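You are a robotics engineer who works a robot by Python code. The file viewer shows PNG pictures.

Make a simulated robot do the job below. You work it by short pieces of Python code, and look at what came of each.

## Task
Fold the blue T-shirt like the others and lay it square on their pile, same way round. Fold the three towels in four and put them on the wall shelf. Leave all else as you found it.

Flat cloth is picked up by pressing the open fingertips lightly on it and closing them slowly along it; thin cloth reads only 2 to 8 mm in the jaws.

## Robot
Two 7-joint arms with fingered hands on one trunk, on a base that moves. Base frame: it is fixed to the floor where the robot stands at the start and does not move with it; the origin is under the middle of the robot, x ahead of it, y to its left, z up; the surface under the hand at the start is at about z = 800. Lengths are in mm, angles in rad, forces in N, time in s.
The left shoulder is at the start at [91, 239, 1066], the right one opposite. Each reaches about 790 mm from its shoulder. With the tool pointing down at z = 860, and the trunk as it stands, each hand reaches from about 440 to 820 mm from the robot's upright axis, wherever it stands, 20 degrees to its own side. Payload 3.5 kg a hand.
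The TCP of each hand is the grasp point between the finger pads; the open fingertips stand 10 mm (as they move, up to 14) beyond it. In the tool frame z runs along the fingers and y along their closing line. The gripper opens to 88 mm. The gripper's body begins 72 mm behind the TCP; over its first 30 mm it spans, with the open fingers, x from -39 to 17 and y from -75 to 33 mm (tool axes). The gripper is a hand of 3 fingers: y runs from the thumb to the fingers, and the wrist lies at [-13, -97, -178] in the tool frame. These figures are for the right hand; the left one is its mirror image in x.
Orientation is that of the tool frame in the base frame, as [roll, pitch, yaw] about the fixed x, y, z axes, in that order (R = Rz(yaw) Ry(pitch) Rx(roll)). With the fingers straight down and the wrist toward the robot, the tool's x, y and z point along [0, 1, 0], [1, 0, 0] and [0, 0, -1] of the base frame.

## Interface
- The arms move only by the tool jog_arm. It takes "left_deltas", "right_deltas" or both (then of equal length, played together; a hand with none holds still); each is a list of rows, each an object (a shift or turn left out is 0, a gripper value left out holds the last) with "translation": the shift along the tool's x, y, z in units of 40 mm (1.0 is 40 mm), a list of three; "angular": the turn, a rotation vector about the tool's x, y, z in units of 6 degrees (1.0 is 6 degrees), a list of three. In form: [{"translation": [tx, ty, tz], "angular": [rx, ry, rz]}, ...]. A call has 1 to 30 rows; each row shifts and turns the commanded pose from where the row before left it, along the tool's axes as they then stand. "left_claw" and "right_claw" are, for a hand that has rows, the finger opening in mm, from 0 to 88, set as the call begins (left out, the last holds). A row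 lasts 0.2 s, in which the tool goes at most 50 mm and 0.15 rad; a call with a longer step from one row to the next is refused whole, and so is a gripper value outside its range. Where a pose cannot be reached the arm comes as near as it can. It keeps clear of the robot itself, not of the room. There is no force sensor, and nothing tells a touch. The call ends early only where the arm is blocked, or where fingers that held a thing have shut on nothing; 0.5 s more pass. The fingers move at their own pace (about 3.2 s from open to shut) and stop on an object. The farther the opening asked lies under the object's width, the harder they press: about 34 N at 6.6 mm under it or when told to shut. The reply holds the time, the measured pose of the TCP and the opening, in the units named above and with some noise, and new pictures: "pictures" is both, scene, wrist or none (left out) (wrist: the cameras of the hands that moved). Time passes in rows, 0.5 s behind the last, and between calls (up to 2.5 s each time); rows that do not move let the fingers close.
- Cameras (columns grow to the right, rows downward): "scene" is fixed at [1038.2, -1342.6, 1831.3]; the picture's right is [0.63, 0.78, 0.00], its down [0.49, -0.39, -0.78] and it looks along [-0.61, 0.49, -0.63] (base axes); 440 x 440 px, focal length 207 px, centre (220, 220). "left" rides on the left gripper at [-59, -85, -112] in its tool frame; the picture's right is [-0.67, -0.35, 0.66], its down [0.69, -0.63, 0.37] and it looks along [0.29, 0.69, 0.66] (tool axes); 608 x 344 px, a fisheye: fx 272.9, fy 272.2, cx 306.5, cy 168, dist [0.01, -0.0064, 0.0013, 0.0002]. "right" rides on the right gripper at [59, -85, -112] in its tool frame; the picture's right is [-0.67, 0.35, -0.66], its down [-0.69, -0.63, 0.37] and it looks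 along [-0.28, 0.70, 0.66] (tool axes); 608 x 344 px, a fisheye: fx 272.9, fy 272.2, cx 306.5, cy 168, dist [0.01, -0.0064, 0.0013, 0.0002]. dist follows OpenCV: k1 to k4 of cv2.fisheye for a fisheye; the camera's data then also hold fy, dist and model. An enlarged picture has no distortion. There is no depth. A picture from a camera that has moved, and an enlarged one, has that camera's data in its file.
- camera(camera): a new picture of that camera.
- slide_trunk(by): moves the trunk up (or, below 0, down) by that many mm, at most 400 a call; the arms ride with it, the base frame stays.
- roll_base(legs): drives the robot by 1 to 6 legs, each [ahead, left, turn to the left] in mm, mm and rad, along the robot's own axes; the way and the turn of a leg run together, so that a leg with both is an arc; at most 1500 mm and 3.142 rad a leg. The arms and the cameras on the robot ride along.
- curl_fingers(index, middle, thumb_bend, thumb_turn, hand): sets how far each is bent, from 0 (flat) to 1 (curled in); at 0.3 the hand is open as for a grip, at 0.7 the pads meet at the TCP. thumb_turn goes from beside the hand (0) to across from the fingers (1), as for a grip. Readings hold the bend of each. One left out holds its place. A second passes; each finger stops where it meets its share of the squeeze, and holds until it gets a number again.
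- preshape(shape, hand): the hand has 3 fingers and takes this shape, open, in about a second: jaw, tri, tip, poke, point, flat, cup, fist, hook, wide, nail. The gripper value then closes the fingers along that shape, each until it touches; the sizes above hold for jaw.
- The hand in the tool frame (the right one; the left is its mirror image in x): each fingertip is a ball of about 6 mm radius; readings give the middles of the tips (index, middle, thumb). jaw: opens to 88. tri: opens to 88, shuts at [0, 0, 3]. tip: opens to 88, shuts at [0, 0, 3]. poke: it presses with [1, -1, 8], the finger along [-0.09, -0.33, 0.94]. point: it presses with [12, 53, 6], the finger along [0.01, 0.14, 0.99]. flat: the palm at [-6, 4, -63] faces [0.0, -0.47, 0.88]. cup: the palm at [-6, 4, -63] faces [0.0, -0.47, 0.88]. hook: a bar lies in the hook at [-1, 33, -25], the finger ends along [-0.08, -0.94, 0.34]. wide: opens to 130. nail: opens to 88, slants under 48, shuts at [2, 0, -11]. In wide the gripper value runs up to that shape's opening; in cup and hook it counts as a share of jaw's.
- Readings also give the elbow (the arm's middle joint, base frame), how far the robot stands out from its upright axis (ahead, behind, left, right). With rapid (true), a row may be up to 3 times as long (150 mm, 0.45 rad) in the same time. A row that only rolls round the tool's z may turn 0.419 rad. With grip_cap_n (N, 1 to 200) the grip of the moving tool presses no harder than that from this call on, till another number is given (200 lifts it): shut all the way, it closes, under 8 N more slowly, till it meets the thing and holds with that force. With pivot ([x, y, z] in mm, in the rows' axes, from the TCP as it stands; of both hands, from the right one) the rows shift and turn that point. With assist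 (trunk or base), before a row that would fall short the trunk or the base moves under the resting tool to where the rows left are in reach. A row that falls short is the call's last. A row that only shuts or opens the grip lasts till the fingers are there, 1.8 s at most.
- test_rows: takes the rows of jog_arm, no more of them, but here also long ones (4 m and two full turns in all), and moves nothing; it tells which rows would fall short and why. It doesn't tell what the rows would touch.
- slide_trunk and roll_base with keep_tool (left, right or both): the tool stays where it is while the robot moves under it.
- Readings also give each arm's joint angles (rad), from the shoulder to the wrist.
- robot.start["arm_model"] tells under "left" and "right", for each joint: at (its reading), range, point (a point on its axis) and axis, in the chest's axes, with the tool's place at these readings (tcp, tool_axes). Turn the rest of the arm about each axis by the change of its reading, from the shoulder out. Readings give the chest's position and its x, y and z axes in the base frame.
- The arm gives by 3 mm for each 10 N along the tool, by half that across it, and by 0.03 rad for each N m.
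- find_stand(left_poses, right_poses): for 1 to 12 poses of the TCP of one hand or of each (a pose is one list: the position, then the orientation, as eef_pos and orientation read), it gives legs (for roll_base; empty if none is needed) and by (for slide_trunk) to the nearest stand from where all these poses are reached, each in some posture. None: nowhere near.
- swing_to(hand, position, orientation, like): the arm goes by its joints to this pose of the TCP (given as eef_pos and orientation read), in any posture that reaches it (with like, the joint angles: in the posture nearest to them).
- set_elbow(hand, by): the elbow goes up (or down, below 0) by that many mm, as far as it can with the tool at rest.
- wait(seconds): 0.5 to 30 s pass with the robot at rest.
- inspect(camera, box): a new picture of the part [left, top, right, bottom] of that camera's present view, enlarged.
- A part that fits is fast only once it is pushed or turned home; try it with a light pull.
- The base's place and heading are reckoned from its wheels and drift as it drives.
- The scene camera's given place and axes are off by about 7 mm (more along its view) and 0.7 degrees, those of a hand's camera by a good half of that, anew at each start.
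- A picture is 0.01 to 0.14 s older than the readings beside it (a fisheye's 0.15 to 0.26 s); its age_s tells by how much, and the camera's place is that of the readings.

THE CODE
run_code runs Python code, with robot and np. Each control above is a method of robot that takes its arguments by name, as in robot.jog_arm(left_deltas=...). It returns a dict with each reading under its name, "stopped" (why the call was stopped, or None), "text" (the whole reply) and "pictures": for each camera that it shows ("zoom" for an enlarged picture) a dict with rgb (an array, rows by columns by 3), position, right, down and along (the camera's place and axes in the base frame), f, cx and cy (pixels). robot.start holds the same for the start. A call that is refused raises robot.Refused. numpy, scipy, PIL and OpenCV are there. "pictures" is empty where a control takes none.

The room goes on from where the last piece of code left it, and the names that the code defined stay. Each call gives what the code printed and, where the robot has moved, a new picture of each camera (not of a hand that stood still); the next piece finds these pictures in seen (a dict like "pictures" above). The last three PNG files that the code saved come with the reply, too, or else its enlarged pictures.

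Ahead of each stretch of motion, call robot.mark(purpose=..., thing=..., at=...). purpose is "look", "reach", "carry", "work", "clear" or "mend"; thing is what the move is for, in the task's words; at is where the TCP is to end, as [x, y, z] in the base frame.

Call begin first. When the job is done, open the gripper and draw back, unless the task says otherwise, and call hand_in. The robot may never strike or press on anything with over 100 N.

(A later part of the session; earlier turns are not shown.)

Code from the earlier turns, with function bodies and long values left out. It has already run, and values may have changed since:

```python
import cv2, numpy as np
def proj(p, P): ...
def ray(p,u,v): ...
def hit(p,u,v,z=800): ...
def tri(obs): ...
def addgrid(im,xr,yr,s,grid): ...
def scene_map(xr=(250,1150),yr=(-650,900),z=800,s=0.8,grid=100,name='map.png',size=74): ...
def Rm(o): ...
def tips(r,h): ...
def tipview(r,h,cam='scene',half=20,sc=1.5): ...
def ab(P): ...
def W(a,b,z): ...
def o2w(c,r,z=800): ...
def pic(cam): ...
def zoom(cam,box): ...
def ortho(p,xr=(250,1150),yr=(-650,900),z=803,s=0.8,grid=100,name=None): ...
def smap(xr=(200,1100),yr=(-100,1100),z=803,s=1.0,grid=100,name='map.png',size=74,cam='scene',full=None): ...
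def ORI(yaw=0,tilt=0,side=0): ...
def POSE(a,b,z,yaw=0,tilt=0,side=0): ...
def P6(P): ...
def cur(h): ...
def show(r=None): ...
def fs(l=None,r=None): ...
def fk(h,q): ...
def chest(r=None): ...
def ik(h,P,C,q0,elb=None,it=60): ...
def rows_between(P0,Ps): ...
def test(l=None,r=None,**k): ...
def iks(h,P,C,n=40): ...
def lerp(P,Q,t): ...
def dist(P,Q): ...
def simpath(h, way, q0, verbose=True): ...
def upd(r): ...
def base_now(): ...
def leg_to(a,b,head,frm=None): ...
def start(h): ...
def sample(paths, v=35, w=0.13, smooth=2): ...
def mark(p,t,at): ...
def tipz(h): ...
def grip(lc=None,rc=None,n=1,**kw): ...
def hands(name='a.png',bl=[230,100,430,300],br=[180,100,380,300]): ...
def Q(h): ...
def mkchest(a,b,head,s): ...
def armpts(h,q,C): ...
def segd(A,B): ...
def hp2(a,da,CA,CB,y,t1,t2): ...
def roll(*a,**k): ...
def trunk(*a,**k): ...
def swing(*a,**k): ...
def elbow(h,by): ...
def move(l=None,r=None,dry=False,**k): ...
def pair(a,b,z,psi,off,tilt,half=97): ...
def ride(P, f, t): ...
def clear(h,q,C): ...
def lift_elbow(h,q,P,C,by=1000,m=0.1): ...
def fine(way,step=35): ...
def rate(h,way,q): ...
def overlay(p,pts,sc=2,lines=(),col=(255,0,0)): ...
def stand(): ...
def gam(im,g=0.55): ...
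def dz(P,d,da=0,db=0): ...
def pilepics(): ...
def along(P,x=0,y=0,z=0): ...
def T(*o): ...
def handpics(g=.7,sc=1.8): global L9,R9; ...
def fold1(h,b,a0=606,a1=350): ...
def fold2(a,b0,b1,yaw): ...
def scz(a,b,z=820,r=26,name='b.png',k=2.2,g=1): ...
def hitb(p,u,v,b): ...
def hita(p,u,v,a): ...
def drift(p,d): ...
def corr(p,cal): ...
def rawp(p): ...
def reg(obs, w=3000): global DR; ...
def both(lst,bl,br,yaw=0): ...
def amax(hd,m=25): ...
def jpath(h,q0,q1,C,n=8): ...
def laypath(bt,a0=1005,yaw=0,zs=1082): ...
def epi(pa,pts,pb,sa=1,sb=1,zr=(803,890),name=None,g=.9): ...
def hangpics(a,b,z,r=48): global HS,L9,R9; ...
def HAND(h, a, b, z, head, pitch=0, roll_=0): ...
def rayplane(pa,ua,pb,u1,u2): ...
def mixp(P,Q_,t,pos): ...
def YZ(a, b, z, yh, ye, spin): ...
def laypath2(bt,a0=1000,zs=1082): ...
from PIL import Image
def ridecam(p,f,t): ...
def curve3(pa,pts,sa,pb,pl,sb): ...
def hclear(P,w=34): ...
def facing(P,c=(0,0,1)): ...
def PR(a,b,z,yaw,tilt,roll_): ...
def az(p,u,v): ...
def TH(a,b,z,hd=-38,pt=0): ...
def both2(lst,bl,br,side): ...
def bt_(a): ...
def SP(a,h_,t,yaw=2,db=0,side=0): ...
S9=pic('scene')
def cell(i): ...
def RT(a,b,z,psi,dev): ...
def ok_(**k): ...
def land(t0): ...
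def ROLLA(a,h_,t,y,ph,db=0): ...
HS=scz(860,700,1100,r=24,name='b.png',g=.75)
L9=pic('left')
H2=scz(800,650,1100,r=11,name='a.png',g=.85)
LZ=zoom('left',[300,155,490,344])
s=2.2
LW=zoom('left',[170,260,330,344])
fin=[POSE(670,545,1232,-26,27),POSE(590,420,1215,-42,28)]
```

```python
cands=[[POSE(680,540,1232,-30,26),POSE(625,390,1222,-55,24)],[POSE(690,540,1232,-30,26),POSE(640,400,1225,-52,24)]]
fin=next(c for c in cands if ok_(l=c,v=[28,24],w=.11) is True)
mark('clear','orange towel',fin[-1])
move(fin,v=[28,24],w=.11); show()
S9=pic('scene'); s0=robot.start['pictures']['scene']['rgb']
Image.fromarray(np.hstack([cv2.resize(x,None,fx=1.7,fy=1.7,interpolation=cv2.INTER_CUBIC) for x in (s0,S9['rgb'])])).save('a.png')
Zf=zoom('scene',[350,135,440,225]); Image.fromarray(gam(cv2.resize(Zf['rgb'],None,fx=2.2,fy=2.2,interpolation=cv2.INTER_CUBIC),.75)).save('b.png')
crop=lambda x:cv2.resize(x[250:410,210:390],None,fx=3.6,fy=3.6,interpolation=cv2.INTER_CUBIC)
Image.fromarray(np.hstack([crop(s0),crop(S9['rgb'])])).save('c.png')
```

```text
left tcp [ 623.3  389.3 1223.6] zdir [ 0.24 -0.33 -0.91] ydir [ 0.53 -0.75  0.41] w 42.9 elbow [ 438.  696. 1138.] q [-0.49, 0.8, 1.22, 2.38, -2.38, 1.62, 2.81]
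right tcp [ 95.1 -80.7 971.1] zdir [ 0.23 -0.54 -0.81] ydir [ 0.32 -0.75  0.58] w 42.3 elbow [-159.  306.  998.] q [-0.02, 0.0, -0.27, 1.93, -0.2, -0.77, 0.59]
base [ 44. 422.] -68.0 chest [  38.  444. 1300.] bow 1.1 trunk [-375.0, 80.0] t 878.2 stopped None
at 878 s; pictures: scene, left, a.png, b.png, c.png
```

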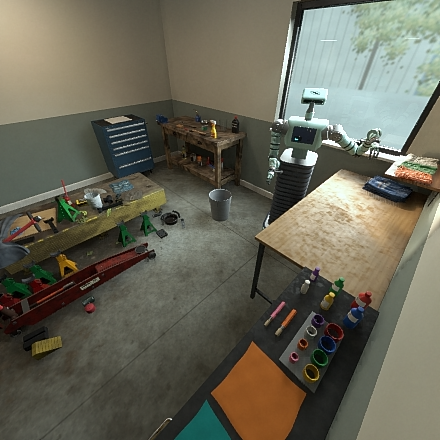

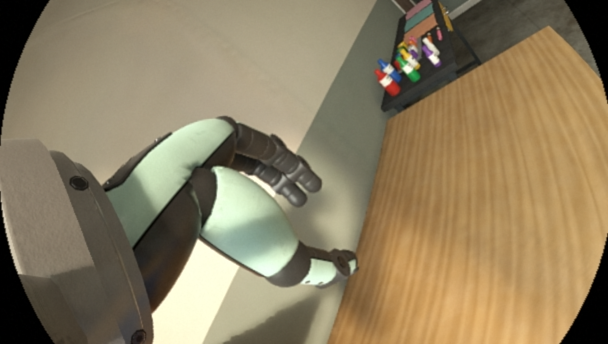

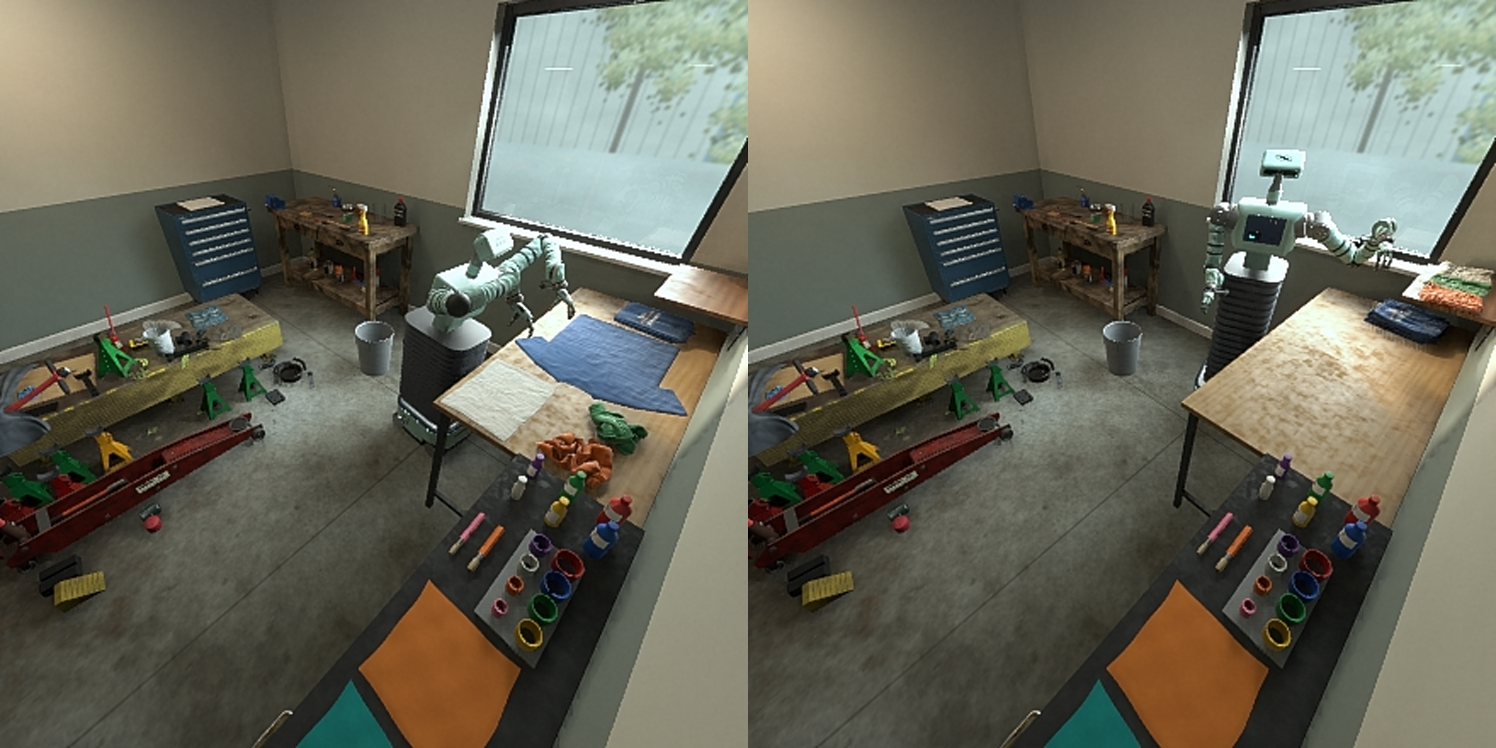

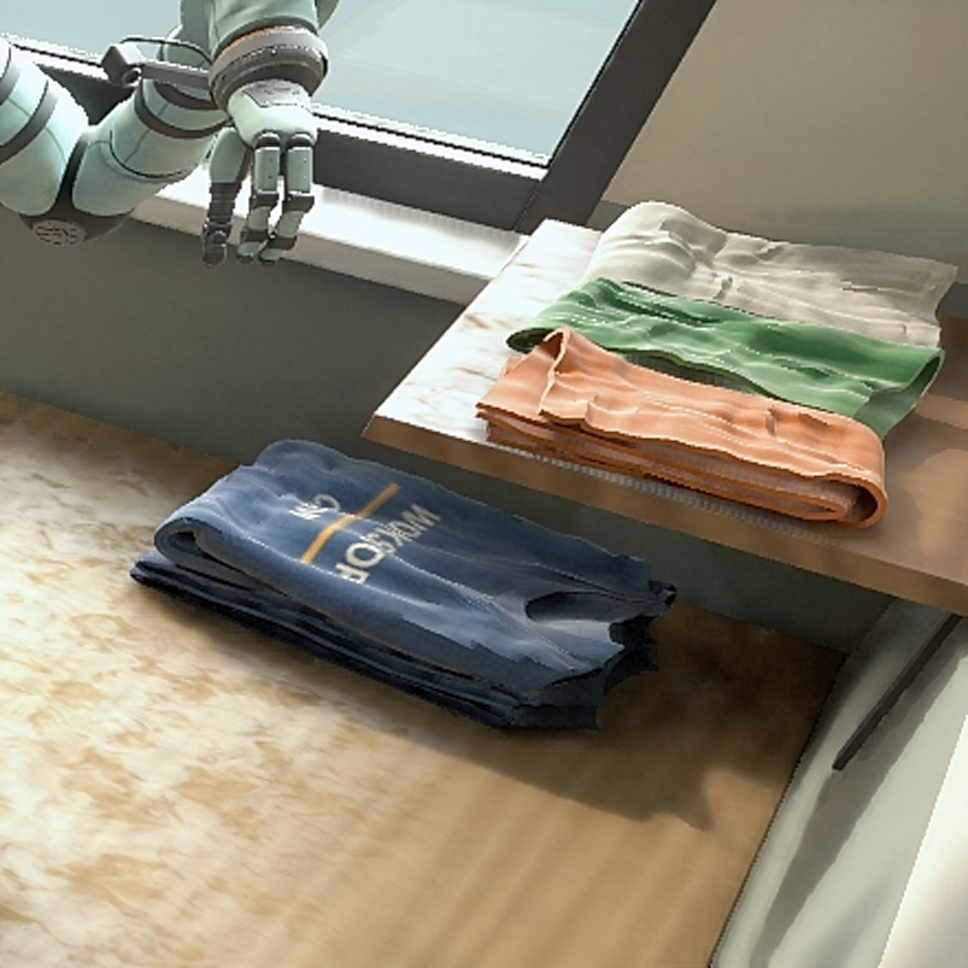

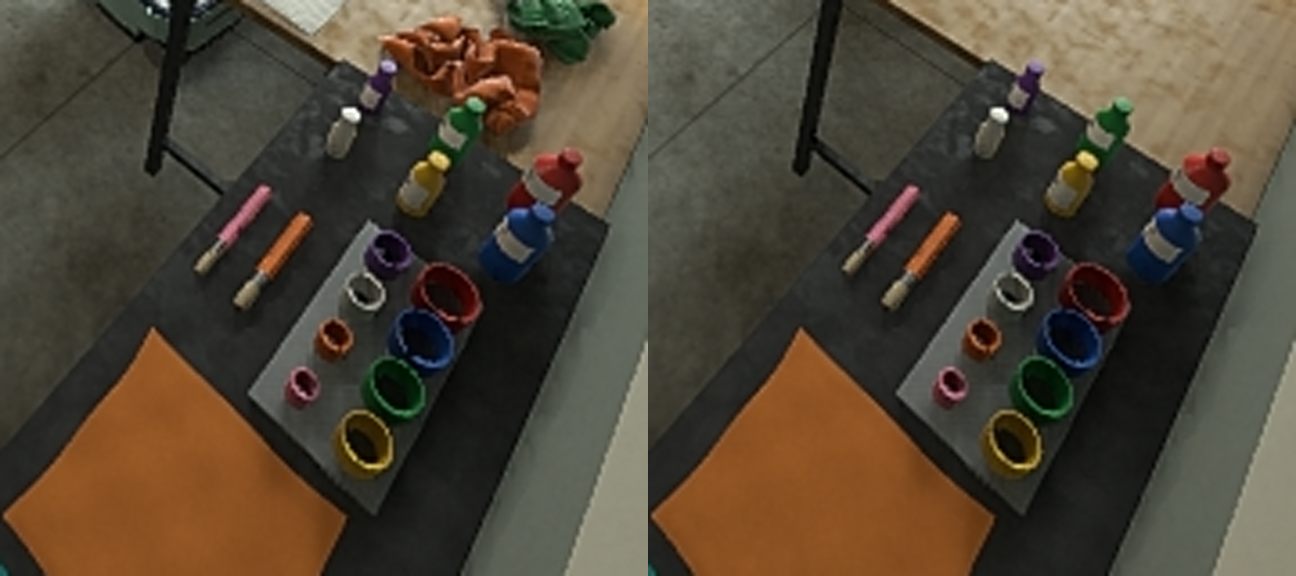

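Request:
hand_in()

```text
Handed in.
```

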